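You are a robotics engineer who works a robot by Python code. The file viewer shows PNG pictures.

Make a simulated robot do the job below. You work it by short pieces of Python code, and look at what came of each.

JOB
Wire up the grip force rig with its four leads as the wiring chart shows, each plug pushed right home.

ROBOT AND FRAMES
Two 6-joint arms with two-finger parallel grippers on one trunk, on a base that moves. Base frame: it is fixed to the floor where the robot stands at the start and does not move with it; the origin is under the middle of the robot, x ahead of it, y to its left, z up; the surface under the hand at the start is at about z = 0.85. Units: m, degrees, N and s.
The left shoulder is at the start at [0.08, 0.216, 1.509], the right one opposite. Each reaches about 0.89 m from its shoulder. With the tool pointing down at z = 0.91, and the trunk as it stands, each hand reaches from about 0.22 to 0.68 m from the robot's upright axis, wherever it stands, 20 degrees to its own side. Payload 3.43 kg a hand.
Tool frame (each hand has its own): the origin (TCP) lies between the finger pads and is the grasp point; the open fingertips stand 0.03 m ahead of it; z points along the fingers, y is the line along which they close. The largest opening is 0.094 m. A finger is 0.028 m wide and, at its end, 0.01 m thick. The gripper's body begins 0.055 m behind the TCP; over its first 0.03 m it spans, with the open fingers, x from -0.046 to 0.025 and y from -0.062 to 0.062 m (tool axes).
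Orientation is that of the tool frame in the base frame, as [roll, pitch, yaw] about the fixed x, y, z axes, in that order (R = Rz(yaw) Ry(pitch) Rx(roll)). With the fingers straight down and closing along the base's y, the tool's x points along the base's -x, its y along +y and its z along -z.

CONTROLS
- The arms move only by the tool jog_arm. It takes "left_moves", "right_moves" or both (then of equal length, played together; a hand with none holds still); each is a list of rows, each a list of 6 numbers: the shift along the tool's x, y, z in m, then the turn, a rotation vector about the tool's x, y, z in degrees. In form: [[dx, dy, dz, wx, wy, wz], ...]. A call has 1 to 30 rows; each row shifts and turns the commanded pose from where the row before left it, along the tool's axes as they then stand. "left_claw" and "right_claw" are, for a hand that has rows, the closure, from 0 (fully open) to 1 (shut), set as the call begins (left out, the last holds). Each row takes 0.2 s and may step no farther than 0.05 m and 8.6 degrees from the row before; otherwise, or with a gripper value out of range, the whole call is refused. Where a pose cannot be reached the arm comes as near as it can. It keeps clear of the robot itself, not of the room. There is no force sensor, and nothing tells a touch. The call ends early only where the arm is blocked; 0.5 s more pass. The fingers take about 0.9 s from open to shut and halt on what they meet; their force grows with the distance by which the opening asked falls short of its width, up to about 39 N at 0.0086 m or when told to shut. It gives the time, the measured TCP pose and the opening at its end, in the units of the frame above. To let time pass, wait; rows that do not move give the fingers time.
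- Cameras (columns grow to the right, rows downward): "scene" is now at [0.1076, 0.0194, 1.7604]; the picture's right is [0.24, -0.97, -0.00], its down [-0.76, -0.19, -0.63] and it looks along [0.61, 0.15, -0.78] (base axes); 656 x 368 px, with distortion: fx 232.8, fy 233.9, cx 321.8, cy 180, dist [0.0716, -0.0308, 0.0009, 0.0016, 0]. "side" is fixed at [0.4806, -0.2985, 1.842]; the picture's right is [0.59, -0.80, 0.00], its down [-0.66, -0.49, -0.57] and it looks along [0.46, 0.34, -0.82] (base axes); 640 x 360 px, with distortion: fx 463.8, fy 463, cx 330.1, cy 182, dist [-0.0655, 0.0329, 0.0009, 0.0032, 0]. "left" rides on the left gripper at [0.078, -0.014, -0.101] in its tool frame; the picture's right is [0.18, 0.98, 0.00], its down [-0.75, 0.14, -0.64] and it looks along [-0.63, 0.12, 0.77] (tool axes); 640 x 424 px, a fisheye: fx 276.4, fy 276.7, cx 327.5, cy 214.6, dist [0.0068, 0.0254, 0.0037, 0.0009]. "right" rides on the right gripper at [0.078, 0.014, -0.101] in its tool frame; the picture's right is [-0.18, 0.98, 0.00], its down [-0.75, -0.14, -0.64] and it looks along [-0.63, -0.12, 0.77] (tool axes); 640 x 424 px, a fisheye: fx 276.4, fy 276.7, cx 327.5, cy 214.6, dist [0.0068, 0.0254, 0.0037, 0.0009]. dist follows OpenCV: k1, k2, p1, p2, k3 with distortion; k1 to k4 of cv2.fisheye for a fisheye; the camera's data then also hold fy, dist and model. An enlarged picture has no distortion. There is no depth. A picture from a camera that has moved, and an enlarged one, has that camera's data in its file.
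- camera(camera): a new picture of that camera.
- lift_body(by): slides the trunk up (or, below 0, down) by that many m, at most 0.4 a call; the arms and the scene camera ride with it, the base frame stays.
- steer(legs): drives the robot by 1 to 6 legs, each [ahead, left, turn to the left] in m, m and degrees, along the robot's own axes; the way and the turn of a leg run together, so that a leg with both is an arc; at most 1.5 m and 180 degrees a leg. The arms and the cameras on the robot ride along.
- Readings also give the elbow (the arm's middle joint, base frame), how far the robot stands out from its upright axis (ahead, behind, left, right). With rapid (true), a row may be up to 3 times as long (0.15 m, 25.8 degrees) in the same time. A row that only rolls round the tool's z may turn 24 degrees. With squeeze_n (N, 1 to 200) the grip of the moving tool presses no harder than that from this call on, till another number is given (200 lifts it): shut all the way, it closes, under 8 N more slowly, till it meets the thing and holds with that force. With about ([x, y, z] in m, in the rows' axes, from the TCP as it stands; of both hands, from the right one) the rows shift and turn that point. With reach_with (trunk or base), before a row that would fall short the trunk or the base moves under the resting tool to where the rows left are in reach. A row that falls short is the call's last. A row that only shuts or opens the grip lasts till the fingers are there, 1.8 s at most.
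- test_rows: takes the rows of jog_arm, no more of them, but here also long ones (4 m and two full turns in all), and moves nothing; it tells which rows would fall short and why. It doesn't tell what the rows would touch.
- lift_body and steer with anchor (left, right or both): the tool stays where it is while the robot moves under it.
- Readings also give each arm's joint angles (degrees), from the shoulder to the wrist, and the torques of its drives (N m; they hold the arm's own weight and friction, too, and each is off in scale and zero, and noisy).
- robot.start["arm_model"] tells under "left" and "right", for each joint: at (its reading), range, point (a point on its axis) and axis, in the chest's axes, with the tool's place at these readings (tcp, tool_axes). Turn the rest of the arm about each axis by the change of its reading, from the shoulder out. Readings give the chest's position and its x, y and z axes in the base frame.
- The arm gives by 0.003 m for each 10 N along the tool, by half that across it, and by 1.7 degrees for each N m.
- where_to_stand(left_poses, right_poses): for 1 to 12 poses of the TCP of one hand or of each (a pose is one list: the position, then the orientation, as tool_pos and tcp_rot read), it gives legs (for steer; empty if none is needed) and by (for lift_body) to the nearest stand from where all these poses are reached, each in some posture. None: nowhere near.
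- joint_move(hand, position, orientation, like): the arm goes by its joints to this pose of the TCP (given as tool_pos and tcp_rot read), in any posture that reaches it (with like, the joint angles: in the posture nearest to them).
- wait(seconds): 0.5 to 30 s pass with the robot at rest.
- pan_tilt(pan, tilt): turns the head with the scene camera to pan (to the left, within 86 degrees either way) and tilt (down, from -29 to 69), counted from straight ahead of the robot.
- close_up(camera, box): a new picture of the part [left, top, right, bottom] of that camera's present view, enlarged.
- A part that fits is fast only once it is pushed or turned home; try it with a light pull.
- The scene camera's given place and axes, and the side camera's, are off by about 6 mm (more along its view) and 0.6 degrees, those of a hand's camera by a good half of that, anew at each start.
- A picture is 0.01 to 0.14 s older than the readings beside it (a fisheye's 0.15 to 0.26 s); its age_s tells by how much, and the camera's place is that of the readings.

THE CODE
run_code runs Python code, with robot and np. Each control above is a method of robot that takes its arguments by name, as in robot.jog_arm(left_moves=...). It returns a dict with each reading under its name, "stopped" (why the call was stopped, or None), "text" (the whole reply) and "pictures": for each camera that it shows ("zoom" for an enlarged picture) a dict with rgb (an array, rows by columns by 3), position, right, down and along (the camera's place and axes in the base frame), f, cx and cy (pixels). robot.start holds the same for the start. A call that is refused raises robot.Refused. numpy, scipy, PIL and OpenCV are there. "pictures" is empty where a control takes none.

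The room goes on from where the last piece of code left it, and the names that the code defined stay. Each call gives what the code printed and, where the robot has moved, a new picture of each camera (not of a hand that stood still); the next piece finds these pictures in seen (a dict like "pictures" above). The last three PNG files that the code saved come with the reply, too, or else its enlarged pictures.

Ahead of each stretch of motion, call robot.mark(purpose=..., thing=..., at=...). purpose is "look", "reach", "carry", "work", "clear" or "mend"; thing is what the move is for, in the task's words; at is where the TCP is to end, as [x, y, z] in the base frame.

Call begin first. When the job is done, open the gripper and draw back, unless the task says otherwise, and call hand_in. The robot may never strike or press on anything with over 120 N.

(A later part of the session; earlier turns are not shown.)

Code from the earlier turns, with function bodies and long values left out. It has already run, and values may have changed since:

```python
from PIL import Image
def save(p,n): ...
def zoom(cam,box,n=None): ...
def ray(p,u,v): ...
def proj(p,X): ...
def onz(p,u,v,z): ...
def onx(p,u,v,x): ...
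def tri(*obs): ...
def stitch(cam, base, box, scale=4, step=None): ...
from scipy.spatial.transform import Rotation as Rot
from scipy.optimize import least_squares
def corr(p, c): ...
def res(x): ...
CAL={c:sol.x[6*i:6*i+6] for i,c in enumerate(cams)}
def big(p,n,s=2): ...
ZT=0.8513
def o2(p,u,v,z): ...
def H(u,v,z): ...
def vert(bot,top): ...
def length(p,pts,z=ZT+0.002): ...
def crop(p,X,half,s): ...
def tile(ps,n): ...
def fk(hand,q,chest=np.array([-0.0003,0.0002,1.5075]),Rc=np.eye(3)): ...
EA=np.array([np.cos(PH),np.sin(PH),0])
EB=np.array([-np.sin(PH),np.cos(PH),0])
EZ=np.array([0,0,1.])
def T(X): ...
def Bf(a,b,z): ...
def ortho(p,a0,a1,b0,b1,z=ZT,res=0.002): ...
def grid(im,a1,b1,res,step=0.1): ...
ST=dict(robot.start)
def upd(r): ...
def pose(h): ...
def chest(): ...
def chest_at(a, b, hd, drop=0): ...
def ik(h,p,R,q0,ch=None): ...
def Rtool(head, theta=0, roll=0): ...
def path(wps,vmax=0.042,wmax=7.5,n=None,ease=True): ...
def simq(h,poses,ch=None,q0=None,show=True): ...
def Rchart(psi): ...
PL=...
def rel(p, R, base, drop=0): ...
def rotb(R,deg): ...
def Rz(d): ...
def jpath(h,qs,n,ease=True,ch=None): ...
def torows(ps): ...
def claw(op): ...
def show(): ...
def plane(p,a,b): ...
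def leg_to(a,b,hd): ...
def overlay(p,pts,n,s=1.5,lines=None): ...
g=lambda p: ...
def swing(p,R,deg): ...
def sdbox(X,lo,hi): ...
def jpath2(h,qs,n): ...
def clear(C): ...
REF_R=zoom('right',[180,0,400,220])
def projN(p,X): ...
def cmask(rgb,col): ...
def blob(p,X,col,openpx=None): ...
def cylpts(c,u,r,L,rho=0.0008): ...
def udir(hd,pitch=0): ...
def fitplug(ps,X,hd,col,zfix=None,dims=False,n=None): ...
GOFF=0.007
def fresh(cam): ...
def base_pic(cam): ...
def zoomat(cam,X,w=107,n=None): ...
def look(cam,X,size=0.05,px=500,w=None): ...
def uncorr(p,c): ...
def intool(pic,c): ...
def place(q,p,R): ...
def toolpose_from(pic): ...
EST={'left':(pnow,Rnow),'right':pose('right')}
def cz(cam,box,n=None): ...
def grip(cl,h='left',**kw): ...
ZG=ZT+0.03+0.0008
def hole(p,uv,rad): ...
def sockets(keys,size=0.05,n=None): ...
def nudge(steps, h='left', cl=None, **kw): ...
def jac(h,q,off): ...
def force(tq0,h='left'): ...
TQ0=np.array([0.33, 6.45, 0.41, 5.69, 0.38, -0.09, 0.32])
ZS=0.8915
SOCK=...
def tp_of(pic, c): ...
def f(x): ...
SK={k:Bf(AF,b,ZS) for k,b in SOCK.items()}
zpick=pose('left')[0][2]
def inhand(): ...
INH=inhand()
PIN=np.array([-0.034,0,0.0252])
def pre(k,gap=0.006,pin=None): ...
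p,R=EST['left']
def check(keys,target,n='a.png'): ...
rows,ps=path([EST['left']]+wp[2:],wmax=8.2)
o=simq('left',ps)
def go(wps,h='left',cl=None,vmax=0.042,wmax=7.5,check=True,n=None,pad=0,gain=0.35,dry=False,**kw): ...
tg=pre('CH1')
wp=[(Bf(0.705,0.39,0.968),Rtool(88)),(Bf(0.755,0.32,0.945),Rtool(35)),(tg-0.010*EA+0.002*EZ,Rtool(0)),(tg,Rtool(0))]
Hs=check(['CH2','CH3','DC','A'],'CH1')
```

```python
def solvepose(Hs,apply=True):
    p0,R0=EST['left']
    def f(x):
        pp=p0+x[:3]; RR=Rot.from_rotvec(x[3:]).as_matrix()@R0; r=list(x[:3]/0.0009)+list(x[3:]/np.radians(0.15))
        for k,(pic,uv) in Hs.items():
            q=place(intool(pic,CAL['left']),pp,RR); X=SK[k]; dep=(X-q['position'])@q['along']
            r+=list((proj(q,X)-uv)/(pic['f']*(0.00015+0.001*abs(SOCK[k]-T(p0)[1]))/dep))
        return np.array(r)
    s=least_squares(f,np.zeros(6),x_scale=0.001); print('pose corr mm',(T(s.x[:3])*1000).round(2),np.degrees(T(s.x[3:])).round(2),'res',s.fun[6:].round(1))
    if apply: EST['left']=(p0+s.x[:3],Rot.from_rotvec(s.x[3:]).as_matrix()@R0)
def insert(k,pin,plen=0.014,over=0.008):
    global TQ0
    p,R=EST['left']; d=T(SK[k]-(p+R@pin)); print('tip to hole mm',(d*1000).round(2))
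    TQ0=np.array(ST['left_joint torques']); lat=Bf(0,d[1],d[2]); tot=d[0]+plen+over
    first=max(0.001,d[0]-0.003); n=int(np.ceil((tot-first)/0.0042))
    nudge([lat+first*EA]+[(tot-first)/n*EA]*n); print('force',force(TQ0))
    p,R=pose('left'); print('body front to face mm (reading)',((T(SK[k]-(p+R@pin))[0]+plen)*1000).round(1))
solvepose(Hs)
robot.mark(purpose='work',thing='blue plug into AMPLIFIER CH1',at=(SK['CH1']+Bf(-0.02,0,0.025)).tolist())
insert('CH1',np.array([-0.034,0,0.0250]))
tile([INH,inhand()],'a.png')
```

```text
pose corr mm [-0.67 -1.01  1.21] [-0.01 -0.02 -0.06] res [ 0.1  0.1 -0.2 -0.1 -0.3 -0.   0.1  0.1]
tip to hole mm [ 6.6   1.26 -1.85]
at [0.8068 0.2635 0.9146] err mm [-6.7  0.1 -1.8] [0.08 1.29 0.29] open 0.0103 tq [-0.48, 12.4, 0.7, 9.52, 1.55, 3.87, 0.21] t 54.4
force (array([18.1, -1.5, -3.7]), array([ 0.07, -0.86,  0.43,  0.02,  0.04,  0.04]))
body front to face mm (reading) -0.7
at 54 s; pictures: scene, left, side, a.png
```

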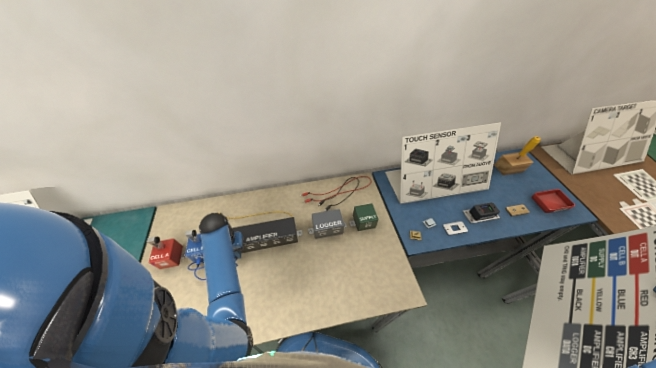

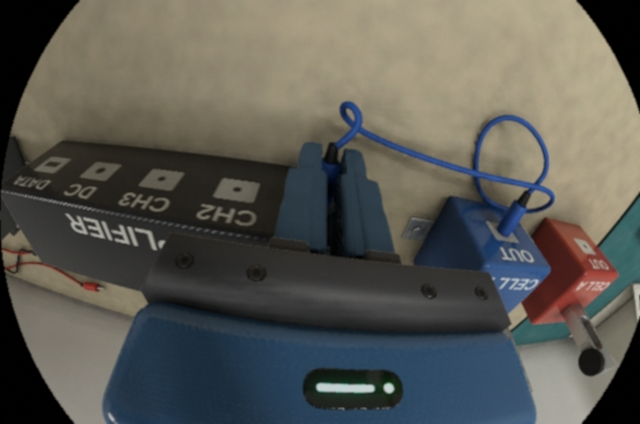

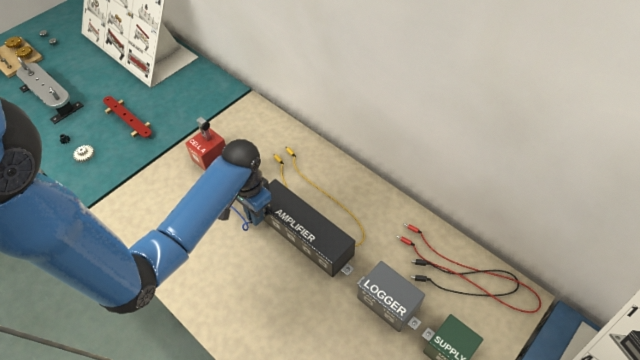

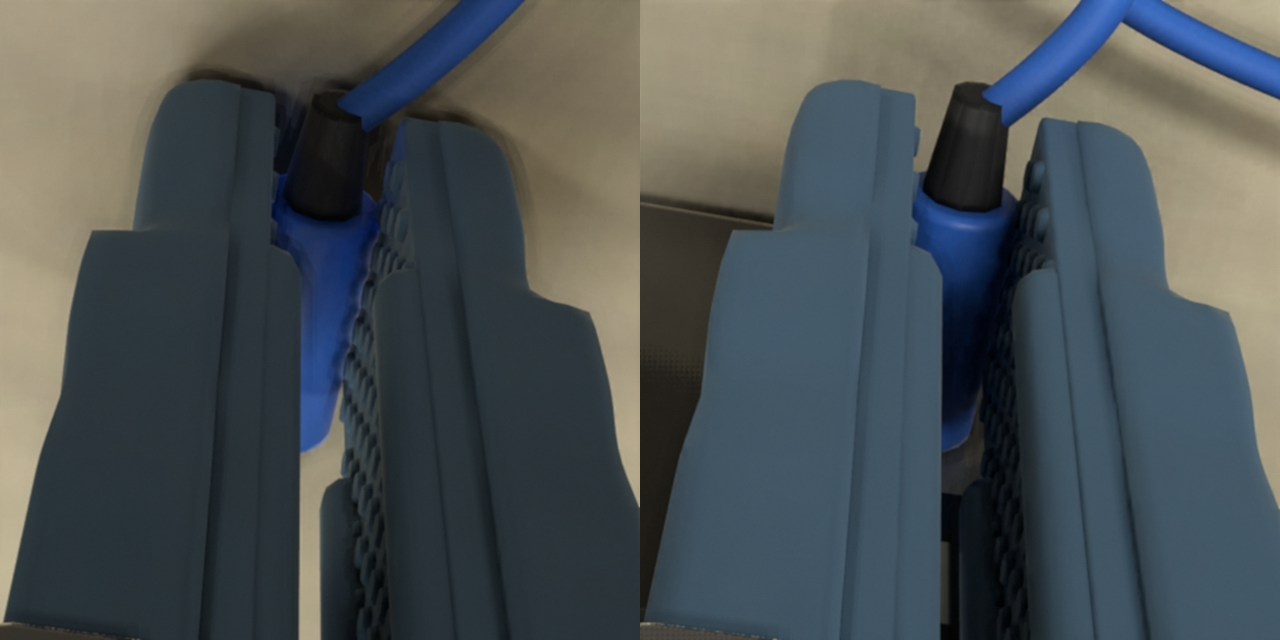

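```python
def tug(back=0.0105,dz=0.0):
    a0=T(pose('left')[0])[0]
    nudge([-(back-0.004)*EA+dz*EZ,-0.004*EA]); print('force',force(TQ0),'moved back mm',round((a0-T(pose('left')[0])[0])*1000,1))
tug(0.0105,-0.0005)
Hs=check(['CH2','CH3','DC'],'CH1'); solvepose(Hs,False)
tile([INH,inhand()],'b.png')
```

```text
at [0.8066 0.264  0.9147] err mm [ 3.5  0.6 -1.2] [-0.22 -0.11 -0.21] open 0.0103 tq [0.84, 3.43, 0.34, 5.61, 0.06, -0.61, 0.32] t 55.2
force (array([-2.3,  0.3,  1.3]), array([-0.69,  0.49, -0.2 , -0.08, -0.03,  0.11])) moved back mm 0.2
CH2 seen minus model mm [-2.1   0.04  0.  ]
CH3 seen minus model mm [-2.01  0.26  0.  ]
DC seen minus model mm [-1.95  0.73  0.  ]
pose corr mm [1.28 0.25 0.86] [-0.01 -0.02  0.01] res [-0.2  0.5  0.4  0.1 -0.2 -0.2]
at 55 s; pictures: scene, side, a.png, b.png
```

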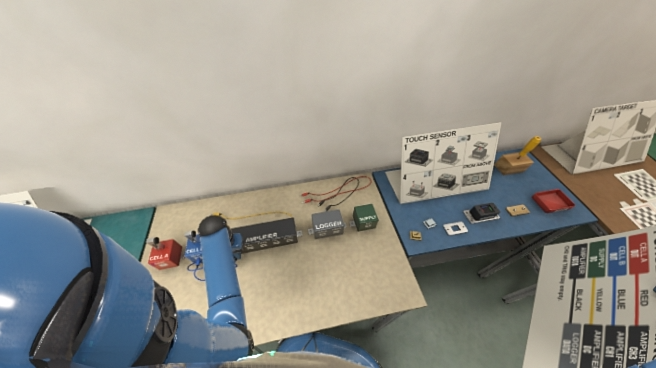

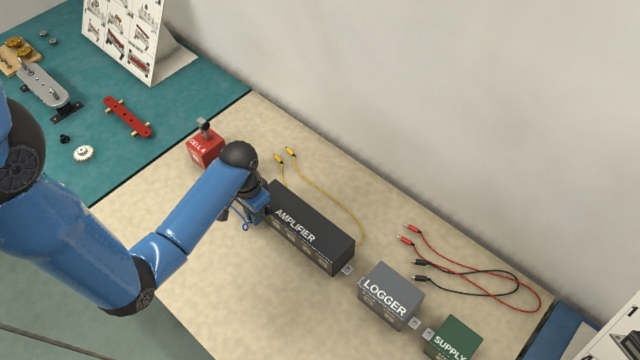

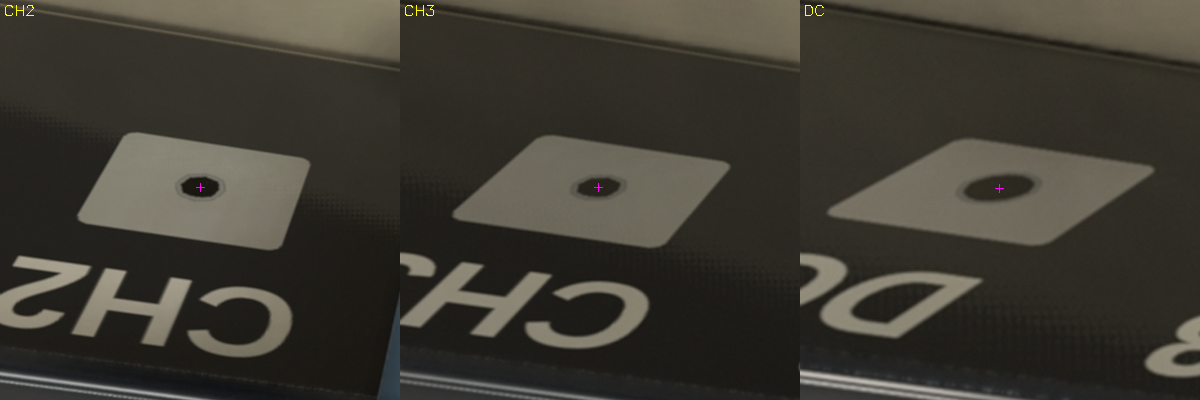

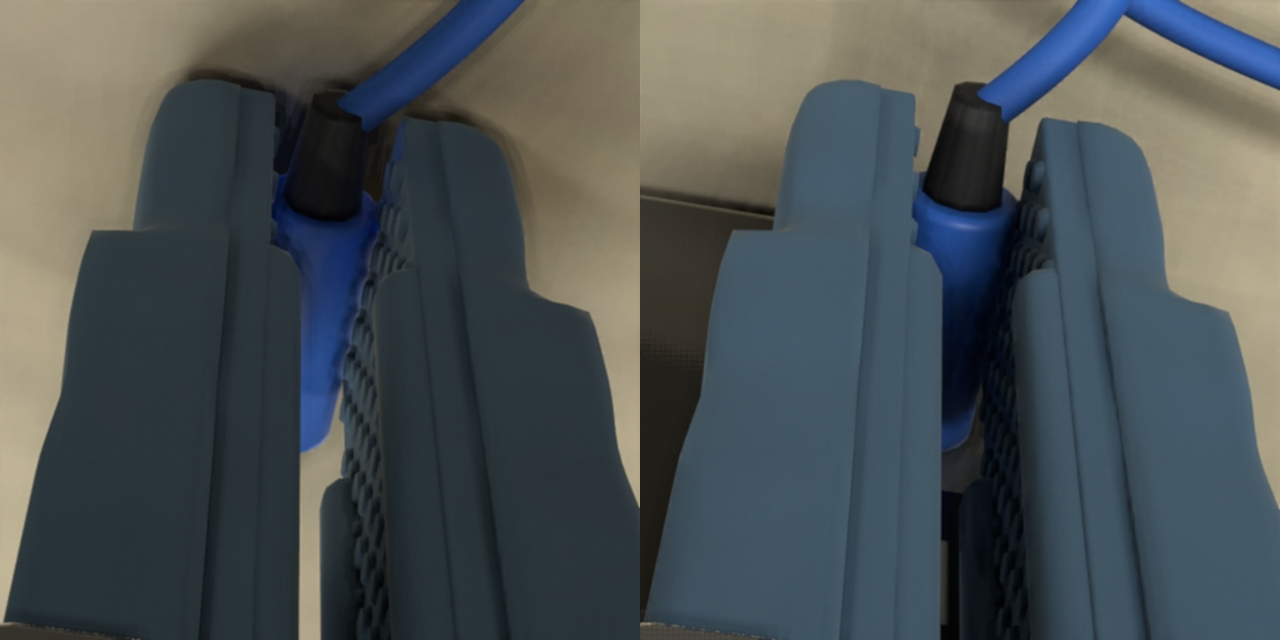

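```python
RP=0.0059
PLG={}
for k,col in(('r1','red'),('r2','red'),('y1','yellow'),('y2','yellow')):
    a,b,hd=PL[k]; X=Bf(a,b,ZT+0.006)
    try:
        x,e=fitplug([look('side',X,0.06,500)],X,hd,col,zfix=ZT+0.006,dims=True); PLG[k]=x; print(k,x,e)
    except Exception as ex: print(k,ex)
c0,Rc0=chest()
for drop in(0.09,0.11,0.13):
    ch=(np.r_[c0[:2],1.508-drop],Rc0); s=''
    for k,(a,b,hd) in PL.items():
        if k[0]=='b': continue
        q,e,m=ik('left',Bf(a,b,ZG)-GOFF*udir(hd),Rtool(hd),[20,30,0,60,0,-90,120],ch); s+=' %s:%d/%d/%d%s'%(k,q[3],q[5],q[6],'!' if e>1e-3 else '')
    for k in('CH3','DC','AD','LD','SUP','A'):
        q,e,m=ik('left',pre(k,0.015),Rtool(0),[20,30,0,60,0,-90,0],ch); s+=' %s:%d/%d/%d'%(k,q[1],q[3],q[5])
    print(drop,s)
tile([REF_R,zoom('right',[180,0,400,220])],'a.png')
```

```text
r1 [  1.0516  -0.0261   0.8573 100.1641   0.0059   0.026 ] 0.3602231098548832
r2 [  1.0128  -0.0331   0.8573 100.0495   0.0059   0.0261] 0.28797761946666867
y1 [ 1.0246  0.3672  0.8573 80.2986  0.0058  0.0259] 1.616478911161511
y2 [ 0.9848  0.3741  0.8573 80.1603  0.0058  0.0259] 1.6964887206821448
0.09  y1:45/-84/64 y2:60/-90/62 r1:12/-66/122! r2:39/-81/124 k1:31/-77/155 k2:44/-83/159 CH3:-8/117/-108 DC:-7/116/-108 AD:-4/113/-108 LD:6/101/-107 SUP:30/66/-96 A:13/91/-105
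0.11  y1:51/-88/64 y2:64/-94/62 r1:12/-69/122! r2:45/-86/124 k1:39/-83/155 k2:50/-88/159 CH3:-8/120/-112 DC:-6/119/-112 AD:-4/116/-112 LD:6/103/-110 SUP:30/69/-99 A:14/94/-108
0.13  y1:55/-92/64 y2:68/-97/62 r1:28/-79/122 r2:50/-90/124 k1:45/-87/155 k2:54/-92/159 CH3:-7/123/-116 DC:-5/121/-116 AD:-3/119/-116 LD:7/106/-114 SUP:30/72/-103 A:15/96/-111
at 55 s; pictures: a.png
```

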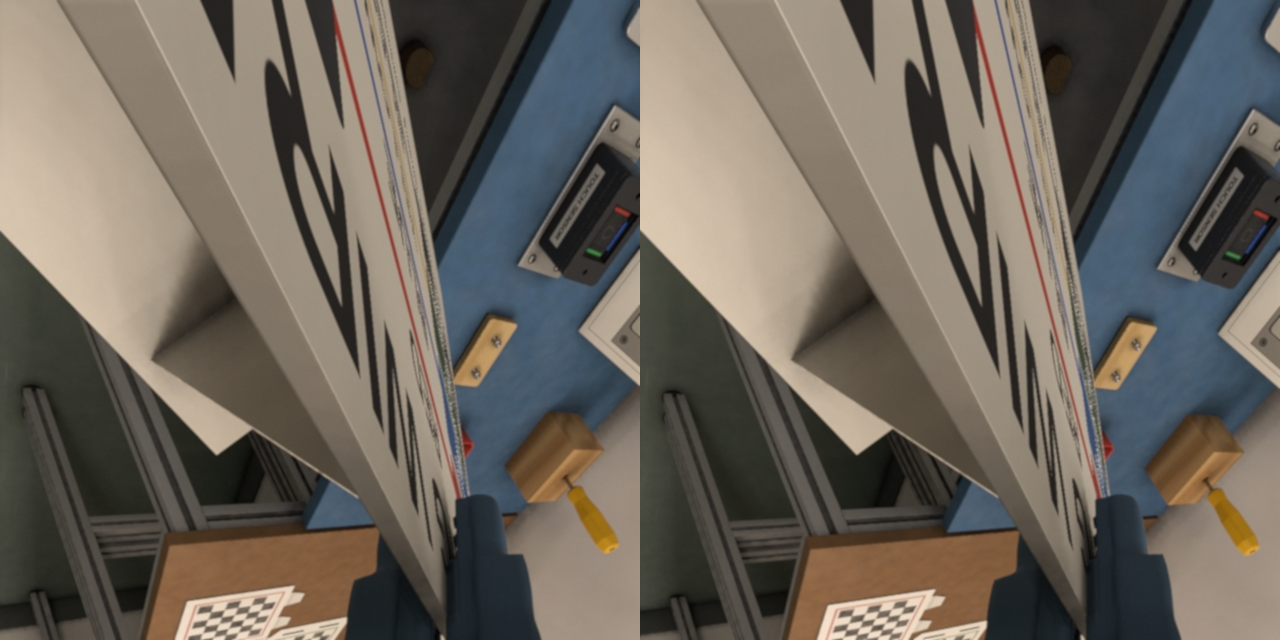

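```python
p,R=EST['left']
robot.mark(purpose='clear',thing='blue plug in AMPLIFIER CH1',at=(p+Bf(-0.003,0,0.05)).tolist())
grip(claw(0.028))
Xb=Bf(*PLG['r2'][:3]); hd=PLG['r2'][3]; tg=Xb-GOFF*udir(hd); tg[2]=ZG
robot.mark(purpose='reach',thing='red lead, first plug',at=tg.tolist())
DROP=0.09
wp=[(p+Bf(-0.002,0,0.04),Rtool(0)),(Bf(0.83,0.215,0.995),Rtool(18)),(Bf(0.93,0.08,1.012),Rtool(62)),(tg+[0,0,0.04+DROP],Rtool(hd))]
go(wp,wmax=8.2)
def trunk(by,**kw):
    z0=ST['chest position'][2]; r=upd(robot.lift_body(by=by,**kw))
    for h in('left','right'):
        p,R=EST[h]; pm,Rm=pose(h); pt=p+[0,0,by]; print(h,'err mm',(T(pm-pt)*1000).round(1)); EST[h]=(pt+(0.4 if np.linalg.norm(pm-pt)<0.004 else 1)*(pm-pt),R)
    print('chest z',z0,ST['chest position'][2],'t',ST['t'])
EST['right']=pose('right')
trunk(-DROP)
v1=look('left',Xb,0.06,600); print(fitplug([v1],Xb,hd,'red',zfix=ZT+0.006,dims=True,n='a.png'))
vs=look('side',SK['CH1']-0.015*EA,0.07,700); save(vs,'b.png')
```

```text
open 0.0285 at [0.8033 0.265  0.9161] t 55.9
left rows 16 max err 0.0000 min margin 7.6 end q [  1.  40.   0.  50.   0. -90. 124.] max dq [ 5.  5.  0.  8.  0.  5. 12.]
at [ 1.0143 -0.0384  1.0129] err mm [0.3 1.6 0.8] [ 0.12 -0.08 -0.1 ] open 0.0285 chest z 1.5088 t 59.6
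left err mm [-1.   0.9  0.7]
right err mm [ 1.3  0.3 -0.3]
chest z 1.5088 1.4201 t 61.2
(array([  1.0136,  -0.0341,   0.8573, 100.5891,   0.0059,   0.0262]), 1.1293785812313915)
at 61 s; pictures: scene, right, left, side, a.png, b.png
```

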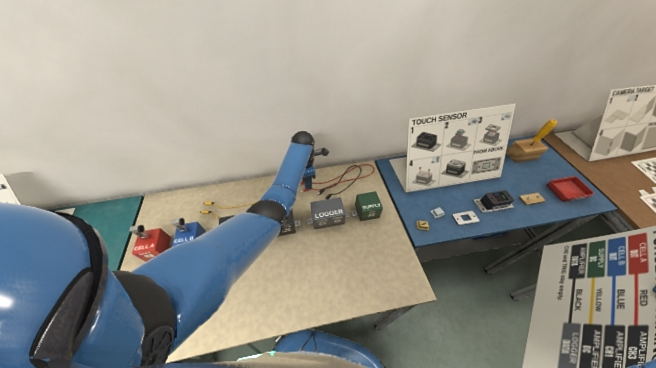

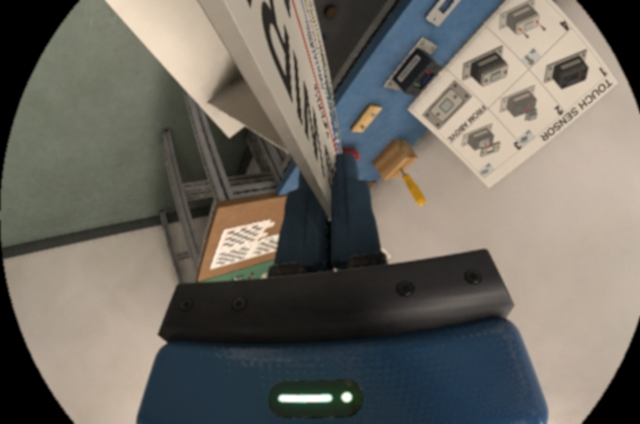

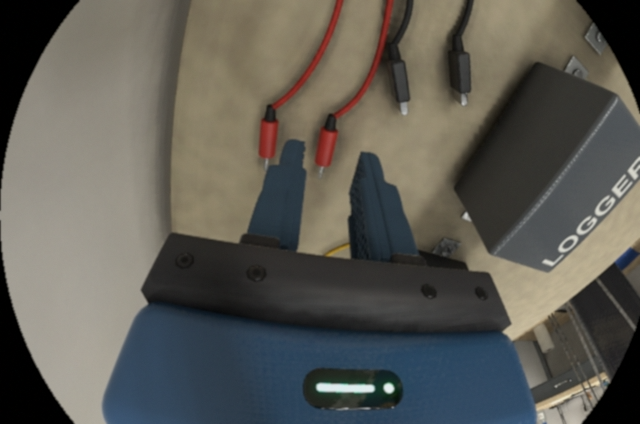

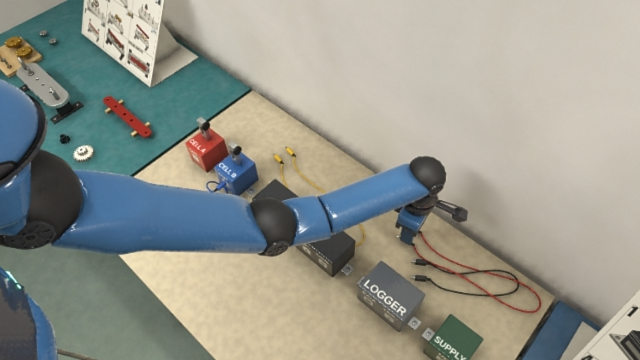

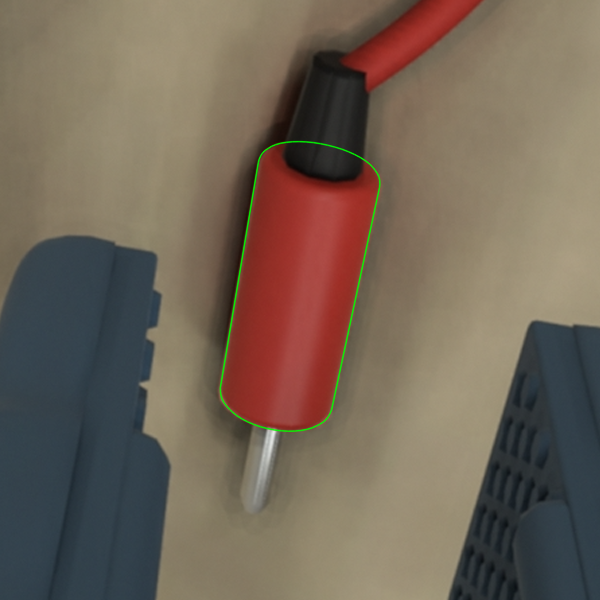

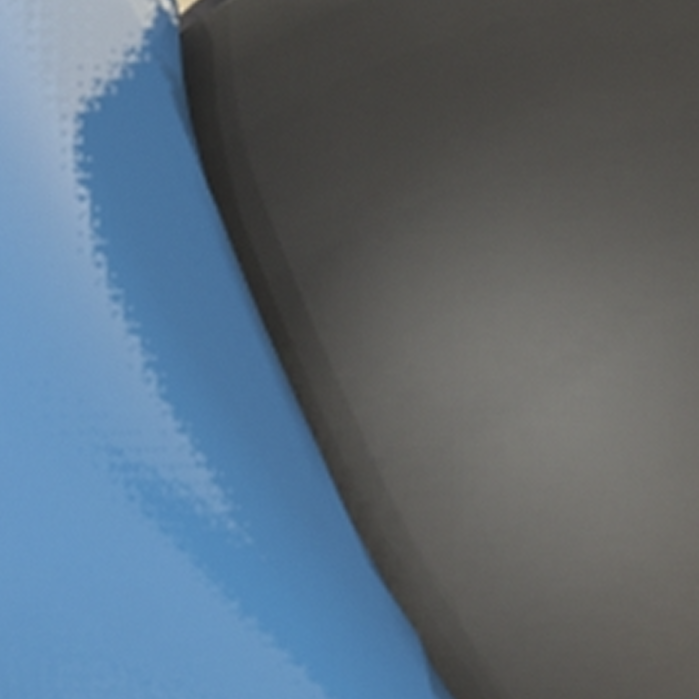

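```python
KV=look('left',Bf(0.975,-0.11,0.858),0.1,900); save(KV,'b.png')
ZG=ZT+0.03+0.0002
def pick(X,hd,goff=GOFF,via=0.014,z=None):
    global INH,zpick
    tg=X-goff*udir(hd); tg[2]=ZG if z is None else z
    go([(tg+[0,0,via],Rtool(hd)),(tg,Rtool(hd))],vmax=0.013,wmax=7)
    print('tq',ST['left_joint torques'])
    grip(1.0); zpick=(pose('left')[0][2]+EST['left'][0][2])/2; print('zpick',zpick)
    old=INH; INH=inhand(); tile([old,INH],'a.png')
print('tq',ST['left_joint torques'])
robot.mark(purpose='reach',thing='red lead, first plug',at=tg.tolist())
pick(Bf(1.0135,-0.034,0.857),100.4)
```

```text
tq [0.96, 15.83, 0.56, 5.16, 0.25, 0.0, 0.25]
left rows 6 max err 0.0000 min margin 25.3 end q [  1.  43.   0.  36.   0. -79. 124.] max dq [0. 1. 0. 3. 0. 2. 0.]
at [ 1.0149 -0.0398  0.8812] err mm [ 0.1  1.1 -0.3] [0.1  0.02 0.05] open 0.0285 chest z 1.42 t 62.9
tq [0.71, 15.9, 0.53, 5.43, 0.23, -0.21, 0.23]
open 0.0105 at [ 1.0151 -0.04    0.8809] t 63.8
zpick 0.8811475
at 64 s; pictures: scene, left, side, b.png, a.png
```

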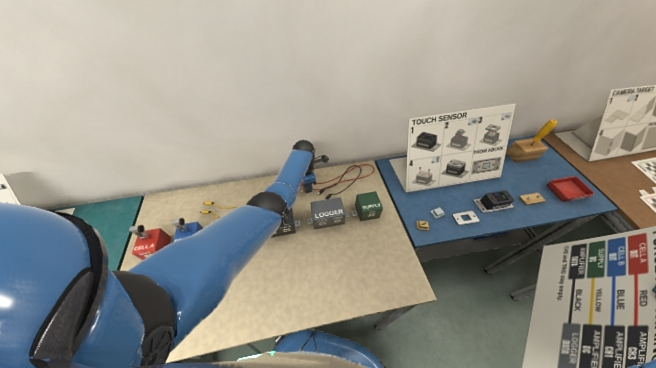

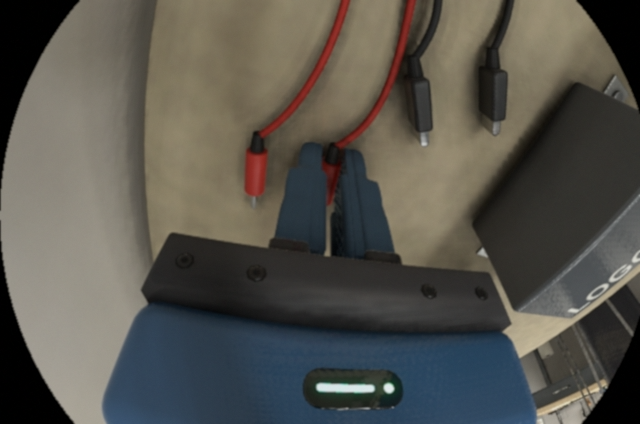

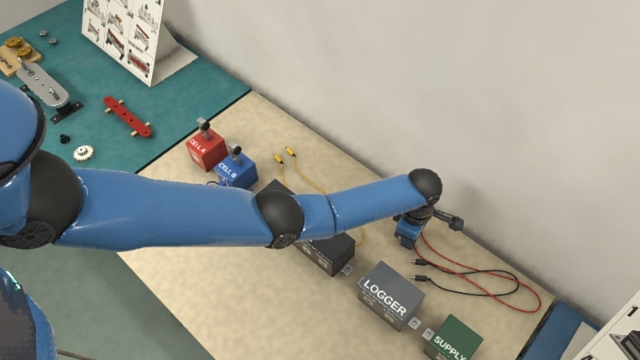

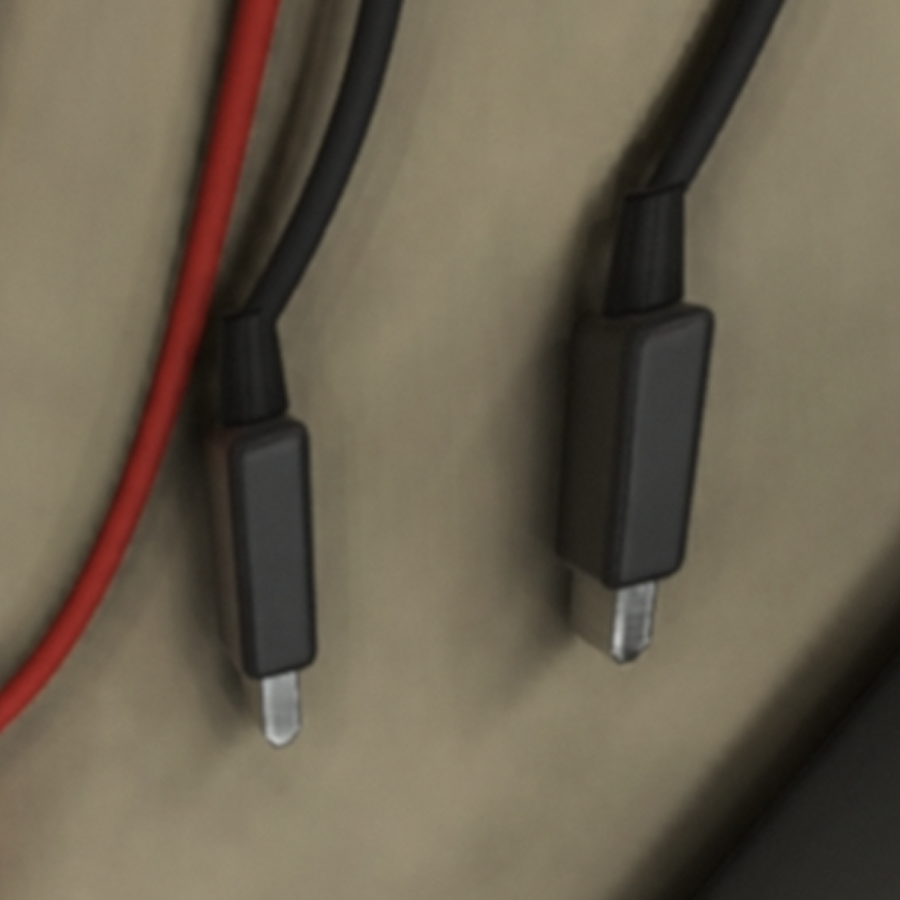

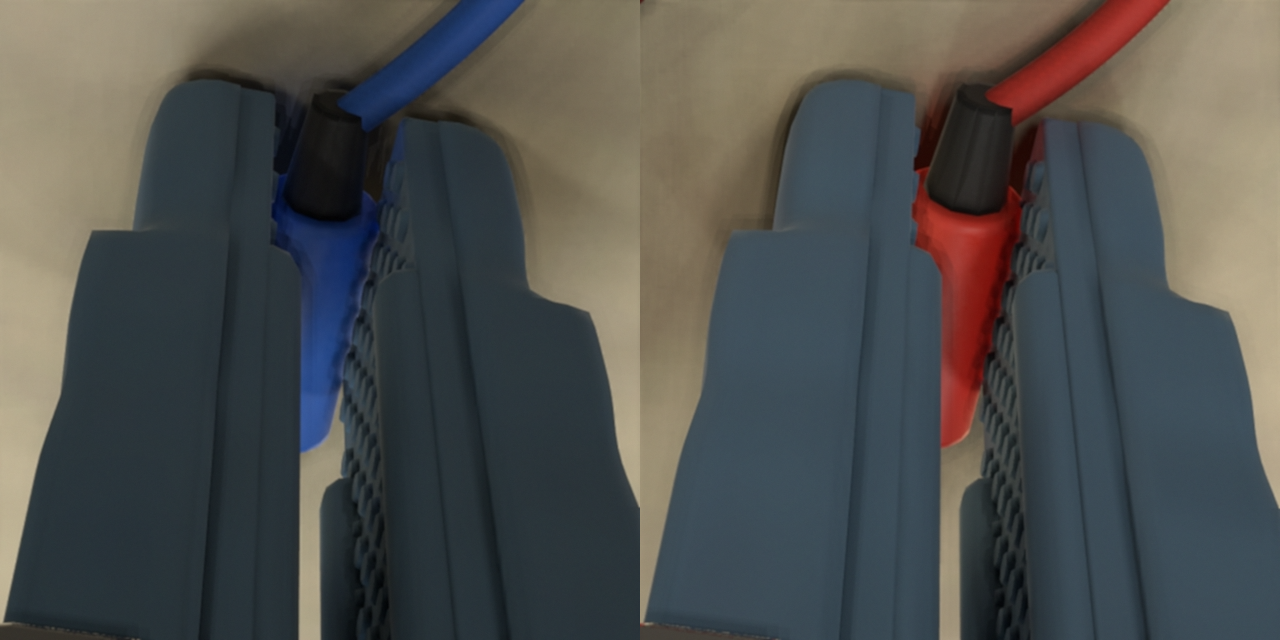

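```python
PINr=np.array([-0.033,0,0.0242])
def Rt(hd,lean):  # heading, with the wrist leaned toward the robot by lean degrees
    return Rot.from_rotvec(-EB*np.radians(lean)).as_matrix()@Rtool(hd)
p,R=EST['left']; tg=pre('CH3',pin=PINr)
robot.mark(purpose='carry',thing='red lead to AMPLIFIER CH3',at=tg.tolist())
wp=[(p+Bf(0.002,0.005,0.06),Rtool(100)),(Bf(1.0,0.06,0.99),Rt(88,2)),(Bf(0.93,0.16,0.99),Rt(55,8)),(Bf(0.84,0.18,0.985),Rt(22,12)),(Bf(0.778,0.17,0.96),Rt(4,7)),(tg-0.012*EA+0.004*EZ,Rtool(0)),(tg,Rtool(0))]
go(wp,vmax=0.036,wmax=8)
Hs=check(['CH2','DC','AD','A'],'CH3'); solvepose(Hs,False)
tile([INH,inhand()],'b.png')
big(cz('side',[250,150,570,330]),'c.png',2)
```

```text
left rows 19 max err 0.0000 min margin 4.8 end q [  20.   -7.    0.  116.    0. -108.    5.] max dq [ 4.  4.  0. 10.  0.  6. 10.]
at [0.7867 0.1638 0.9133] err mm [ 0.1  0.4 -2.4] [-0.3  -0.1   0.25] open 0.0105 chest z 1.42 t 68.1
CH2 not seen
DC seen minus model mm [1.25 0.58 0.  ]
AD seen minus model mm [1.13 0.46 0.  ]
A seen minus model mm [2.16 6.05 0.  ]
pose corr mm [-0.57 -0.71 -0.77] [-0.14  0.02 -0.03] res [ 0.1 -0.1 -0.2 -0.  -0.1 -0.3]
at 68 s; pictures: scene, left, side, a.png, b.png, c.png
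```

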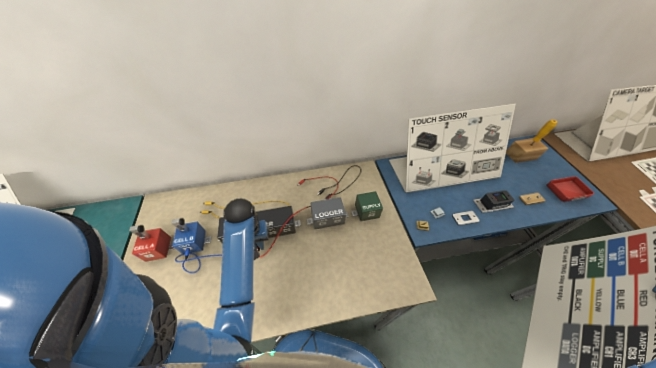

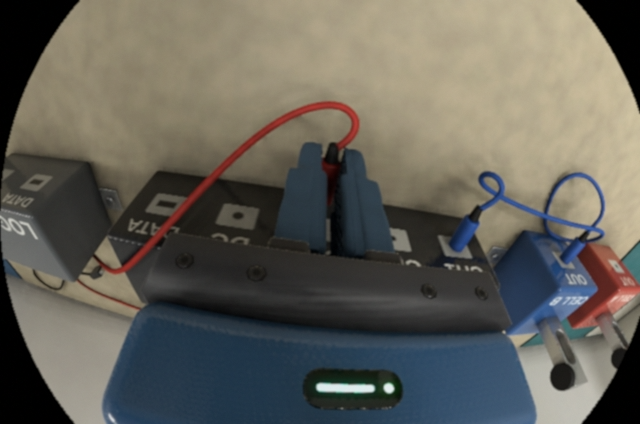

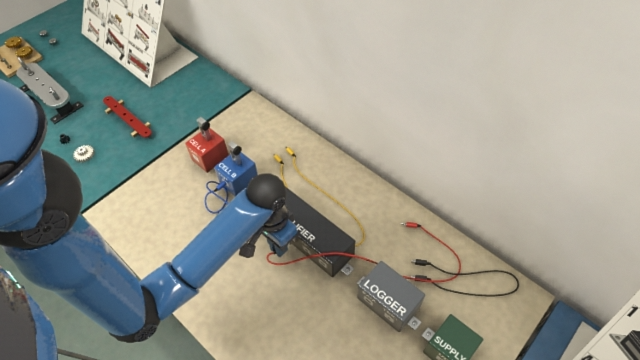

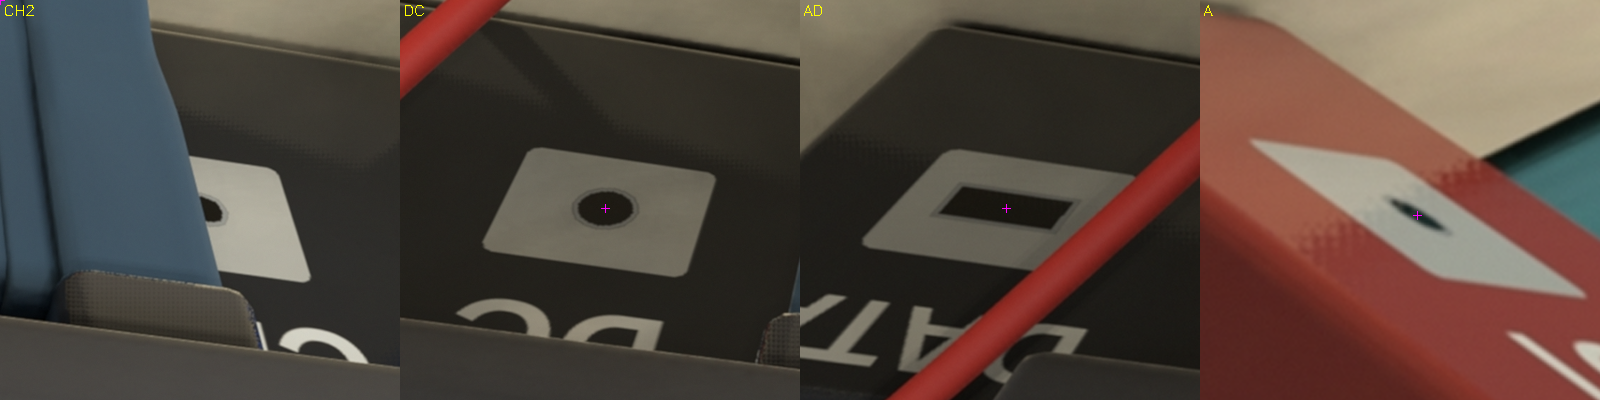

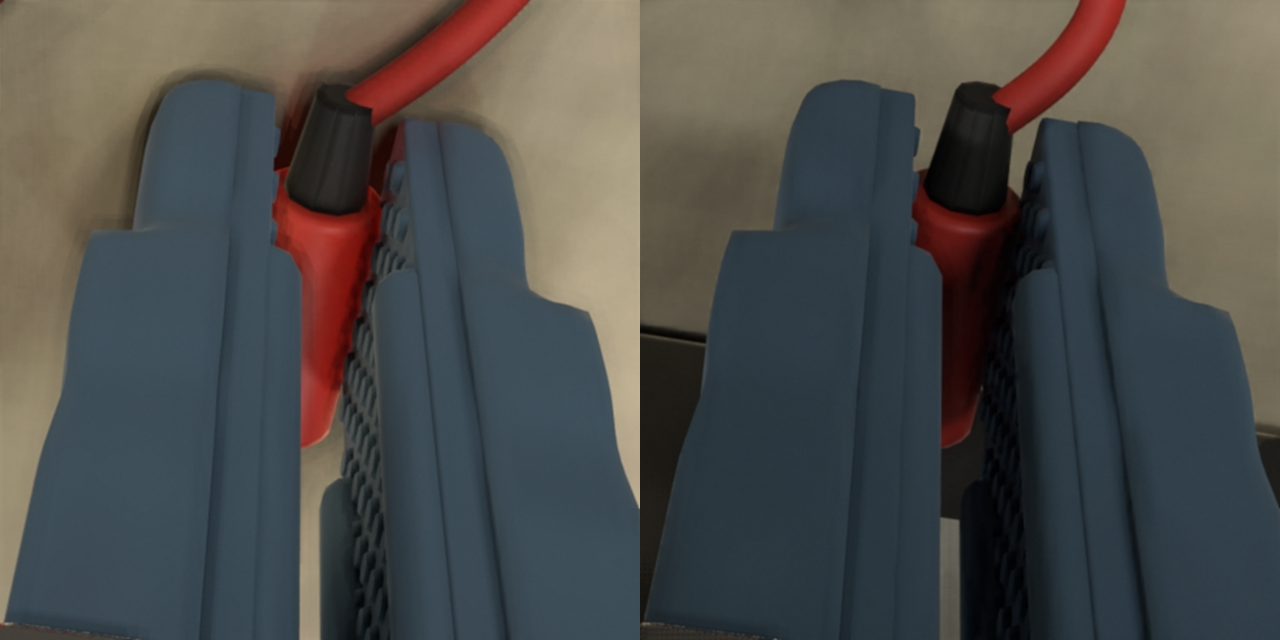

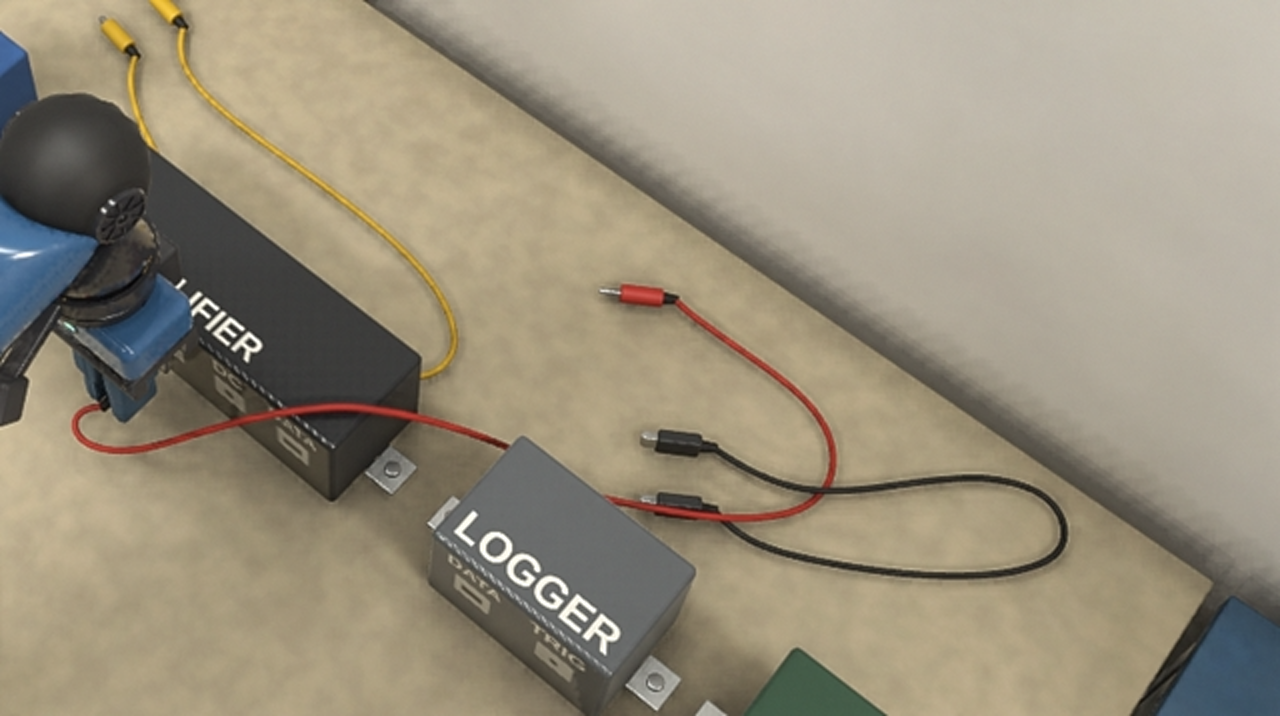

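```python
solvepose(Hs)
robot.mark(purpose='work',thing='red plug into AMPLIFIER CH3',at=(SK['CH3']+Bf(-0.019,0,0.024)).tolist())
insert('CH3',PINr)
va=inhand(); F,_=force(TQ0); gap=T(SK['CH3']-(pose('left')[0]+pose('left')[1]@PINr))[0]+0.014
if gap<0.0015 and F[0]>12:
    tug(0.0105)
tile([INH,va,inhand()],'b.png')
```

```text
pose corr mm [-0.57 -0.71 -0.77] [-0.14  0.02 -0.03] res [ 0.1 -0.1 -0.2 -0.  -0.1 -0.3]
tip to hole mm [6.53 0.65 1.6 ]
at [0.8081 0.1631 0.9162] err mm [-6.5 -0.4  0.5] [-0.06  0.91  0.09] open 0.0105 tq [1.02, 13.14, 0.35, 8.82, -0.29, 4.05, 0.31] t 69.7
force (array([18.2,  0.3, -0.5]), array([-0.48,  0.16, -0.08, -0.06, -0.01,  0.03]))
body front to face mm (reading) -1.1
at [0.8076 0.163  0.9157] err mm [ 3.5 -0.4  0. ] [ 0.04 -0.39  0.19] open 0.0105 tq [0.64, 3.61, 0.58, 5.83, 0.24, -1.19, 0.27] t 70.6
force (array([-4.9,  0. ,  3.6]), array([-0.11,  1.36, -0.64, -0.01, -0.07, -0.  ])) moved back mm 0.5
at 71 s; pictures: scene, left, side, b.png
```

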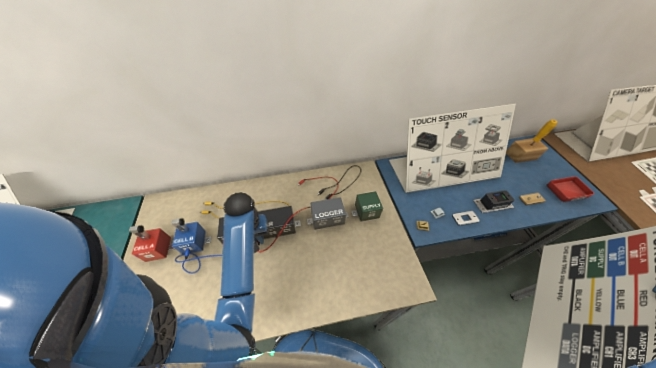

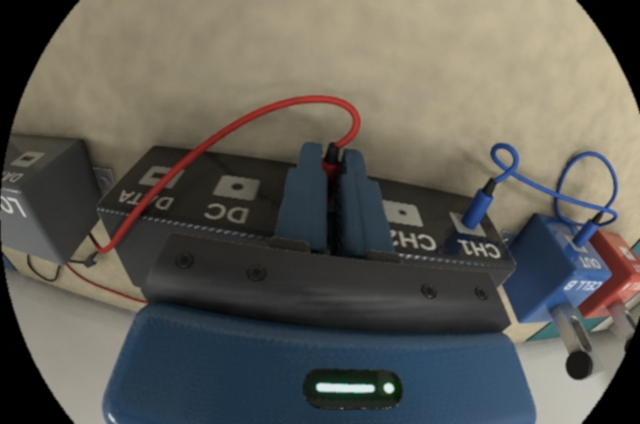

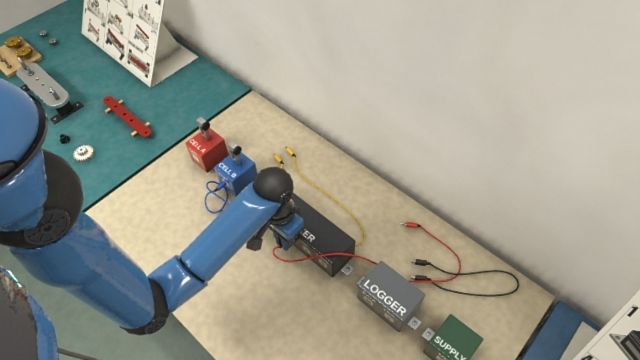

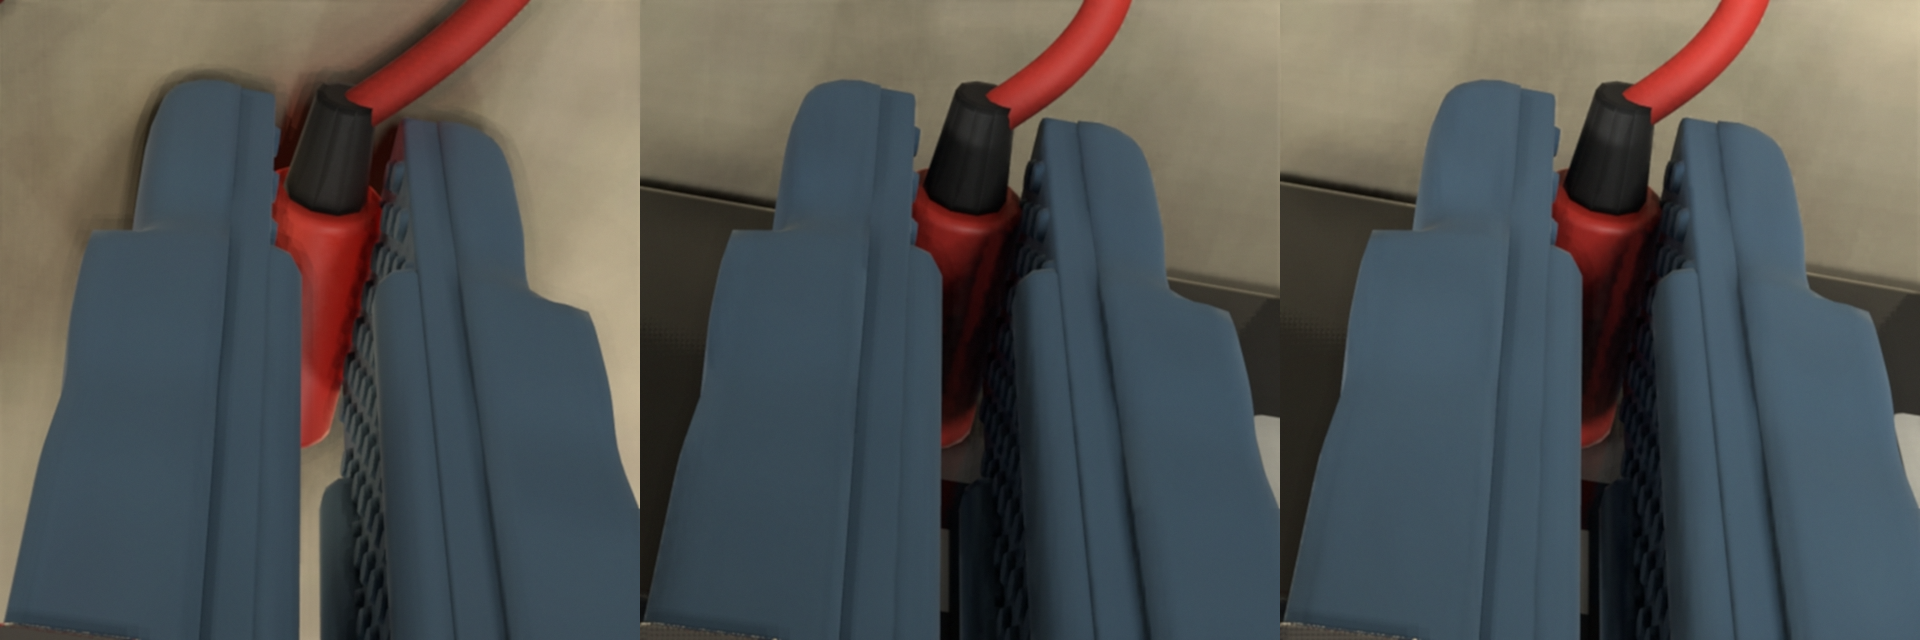

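```python
vs=look('side',Bf(0.99,-0.13,0.857),0.26,900); vc=look('scene',Bf(0.99,-0.13,0.857),0.26,900); tile([vs,vc],'a.png')
pz=zoomat('side',Bf(0.99,-0.13,0.857),240)
Image.fromarray(grid(ortho(pz,0.88,1.14,-0.38,0.06,z=ZT+0.003,res=0.0004),1.14,0.06,0.0004,0.05)).save('b.png')
```

```text
at 71 s; pictures: a.png, b.png
```

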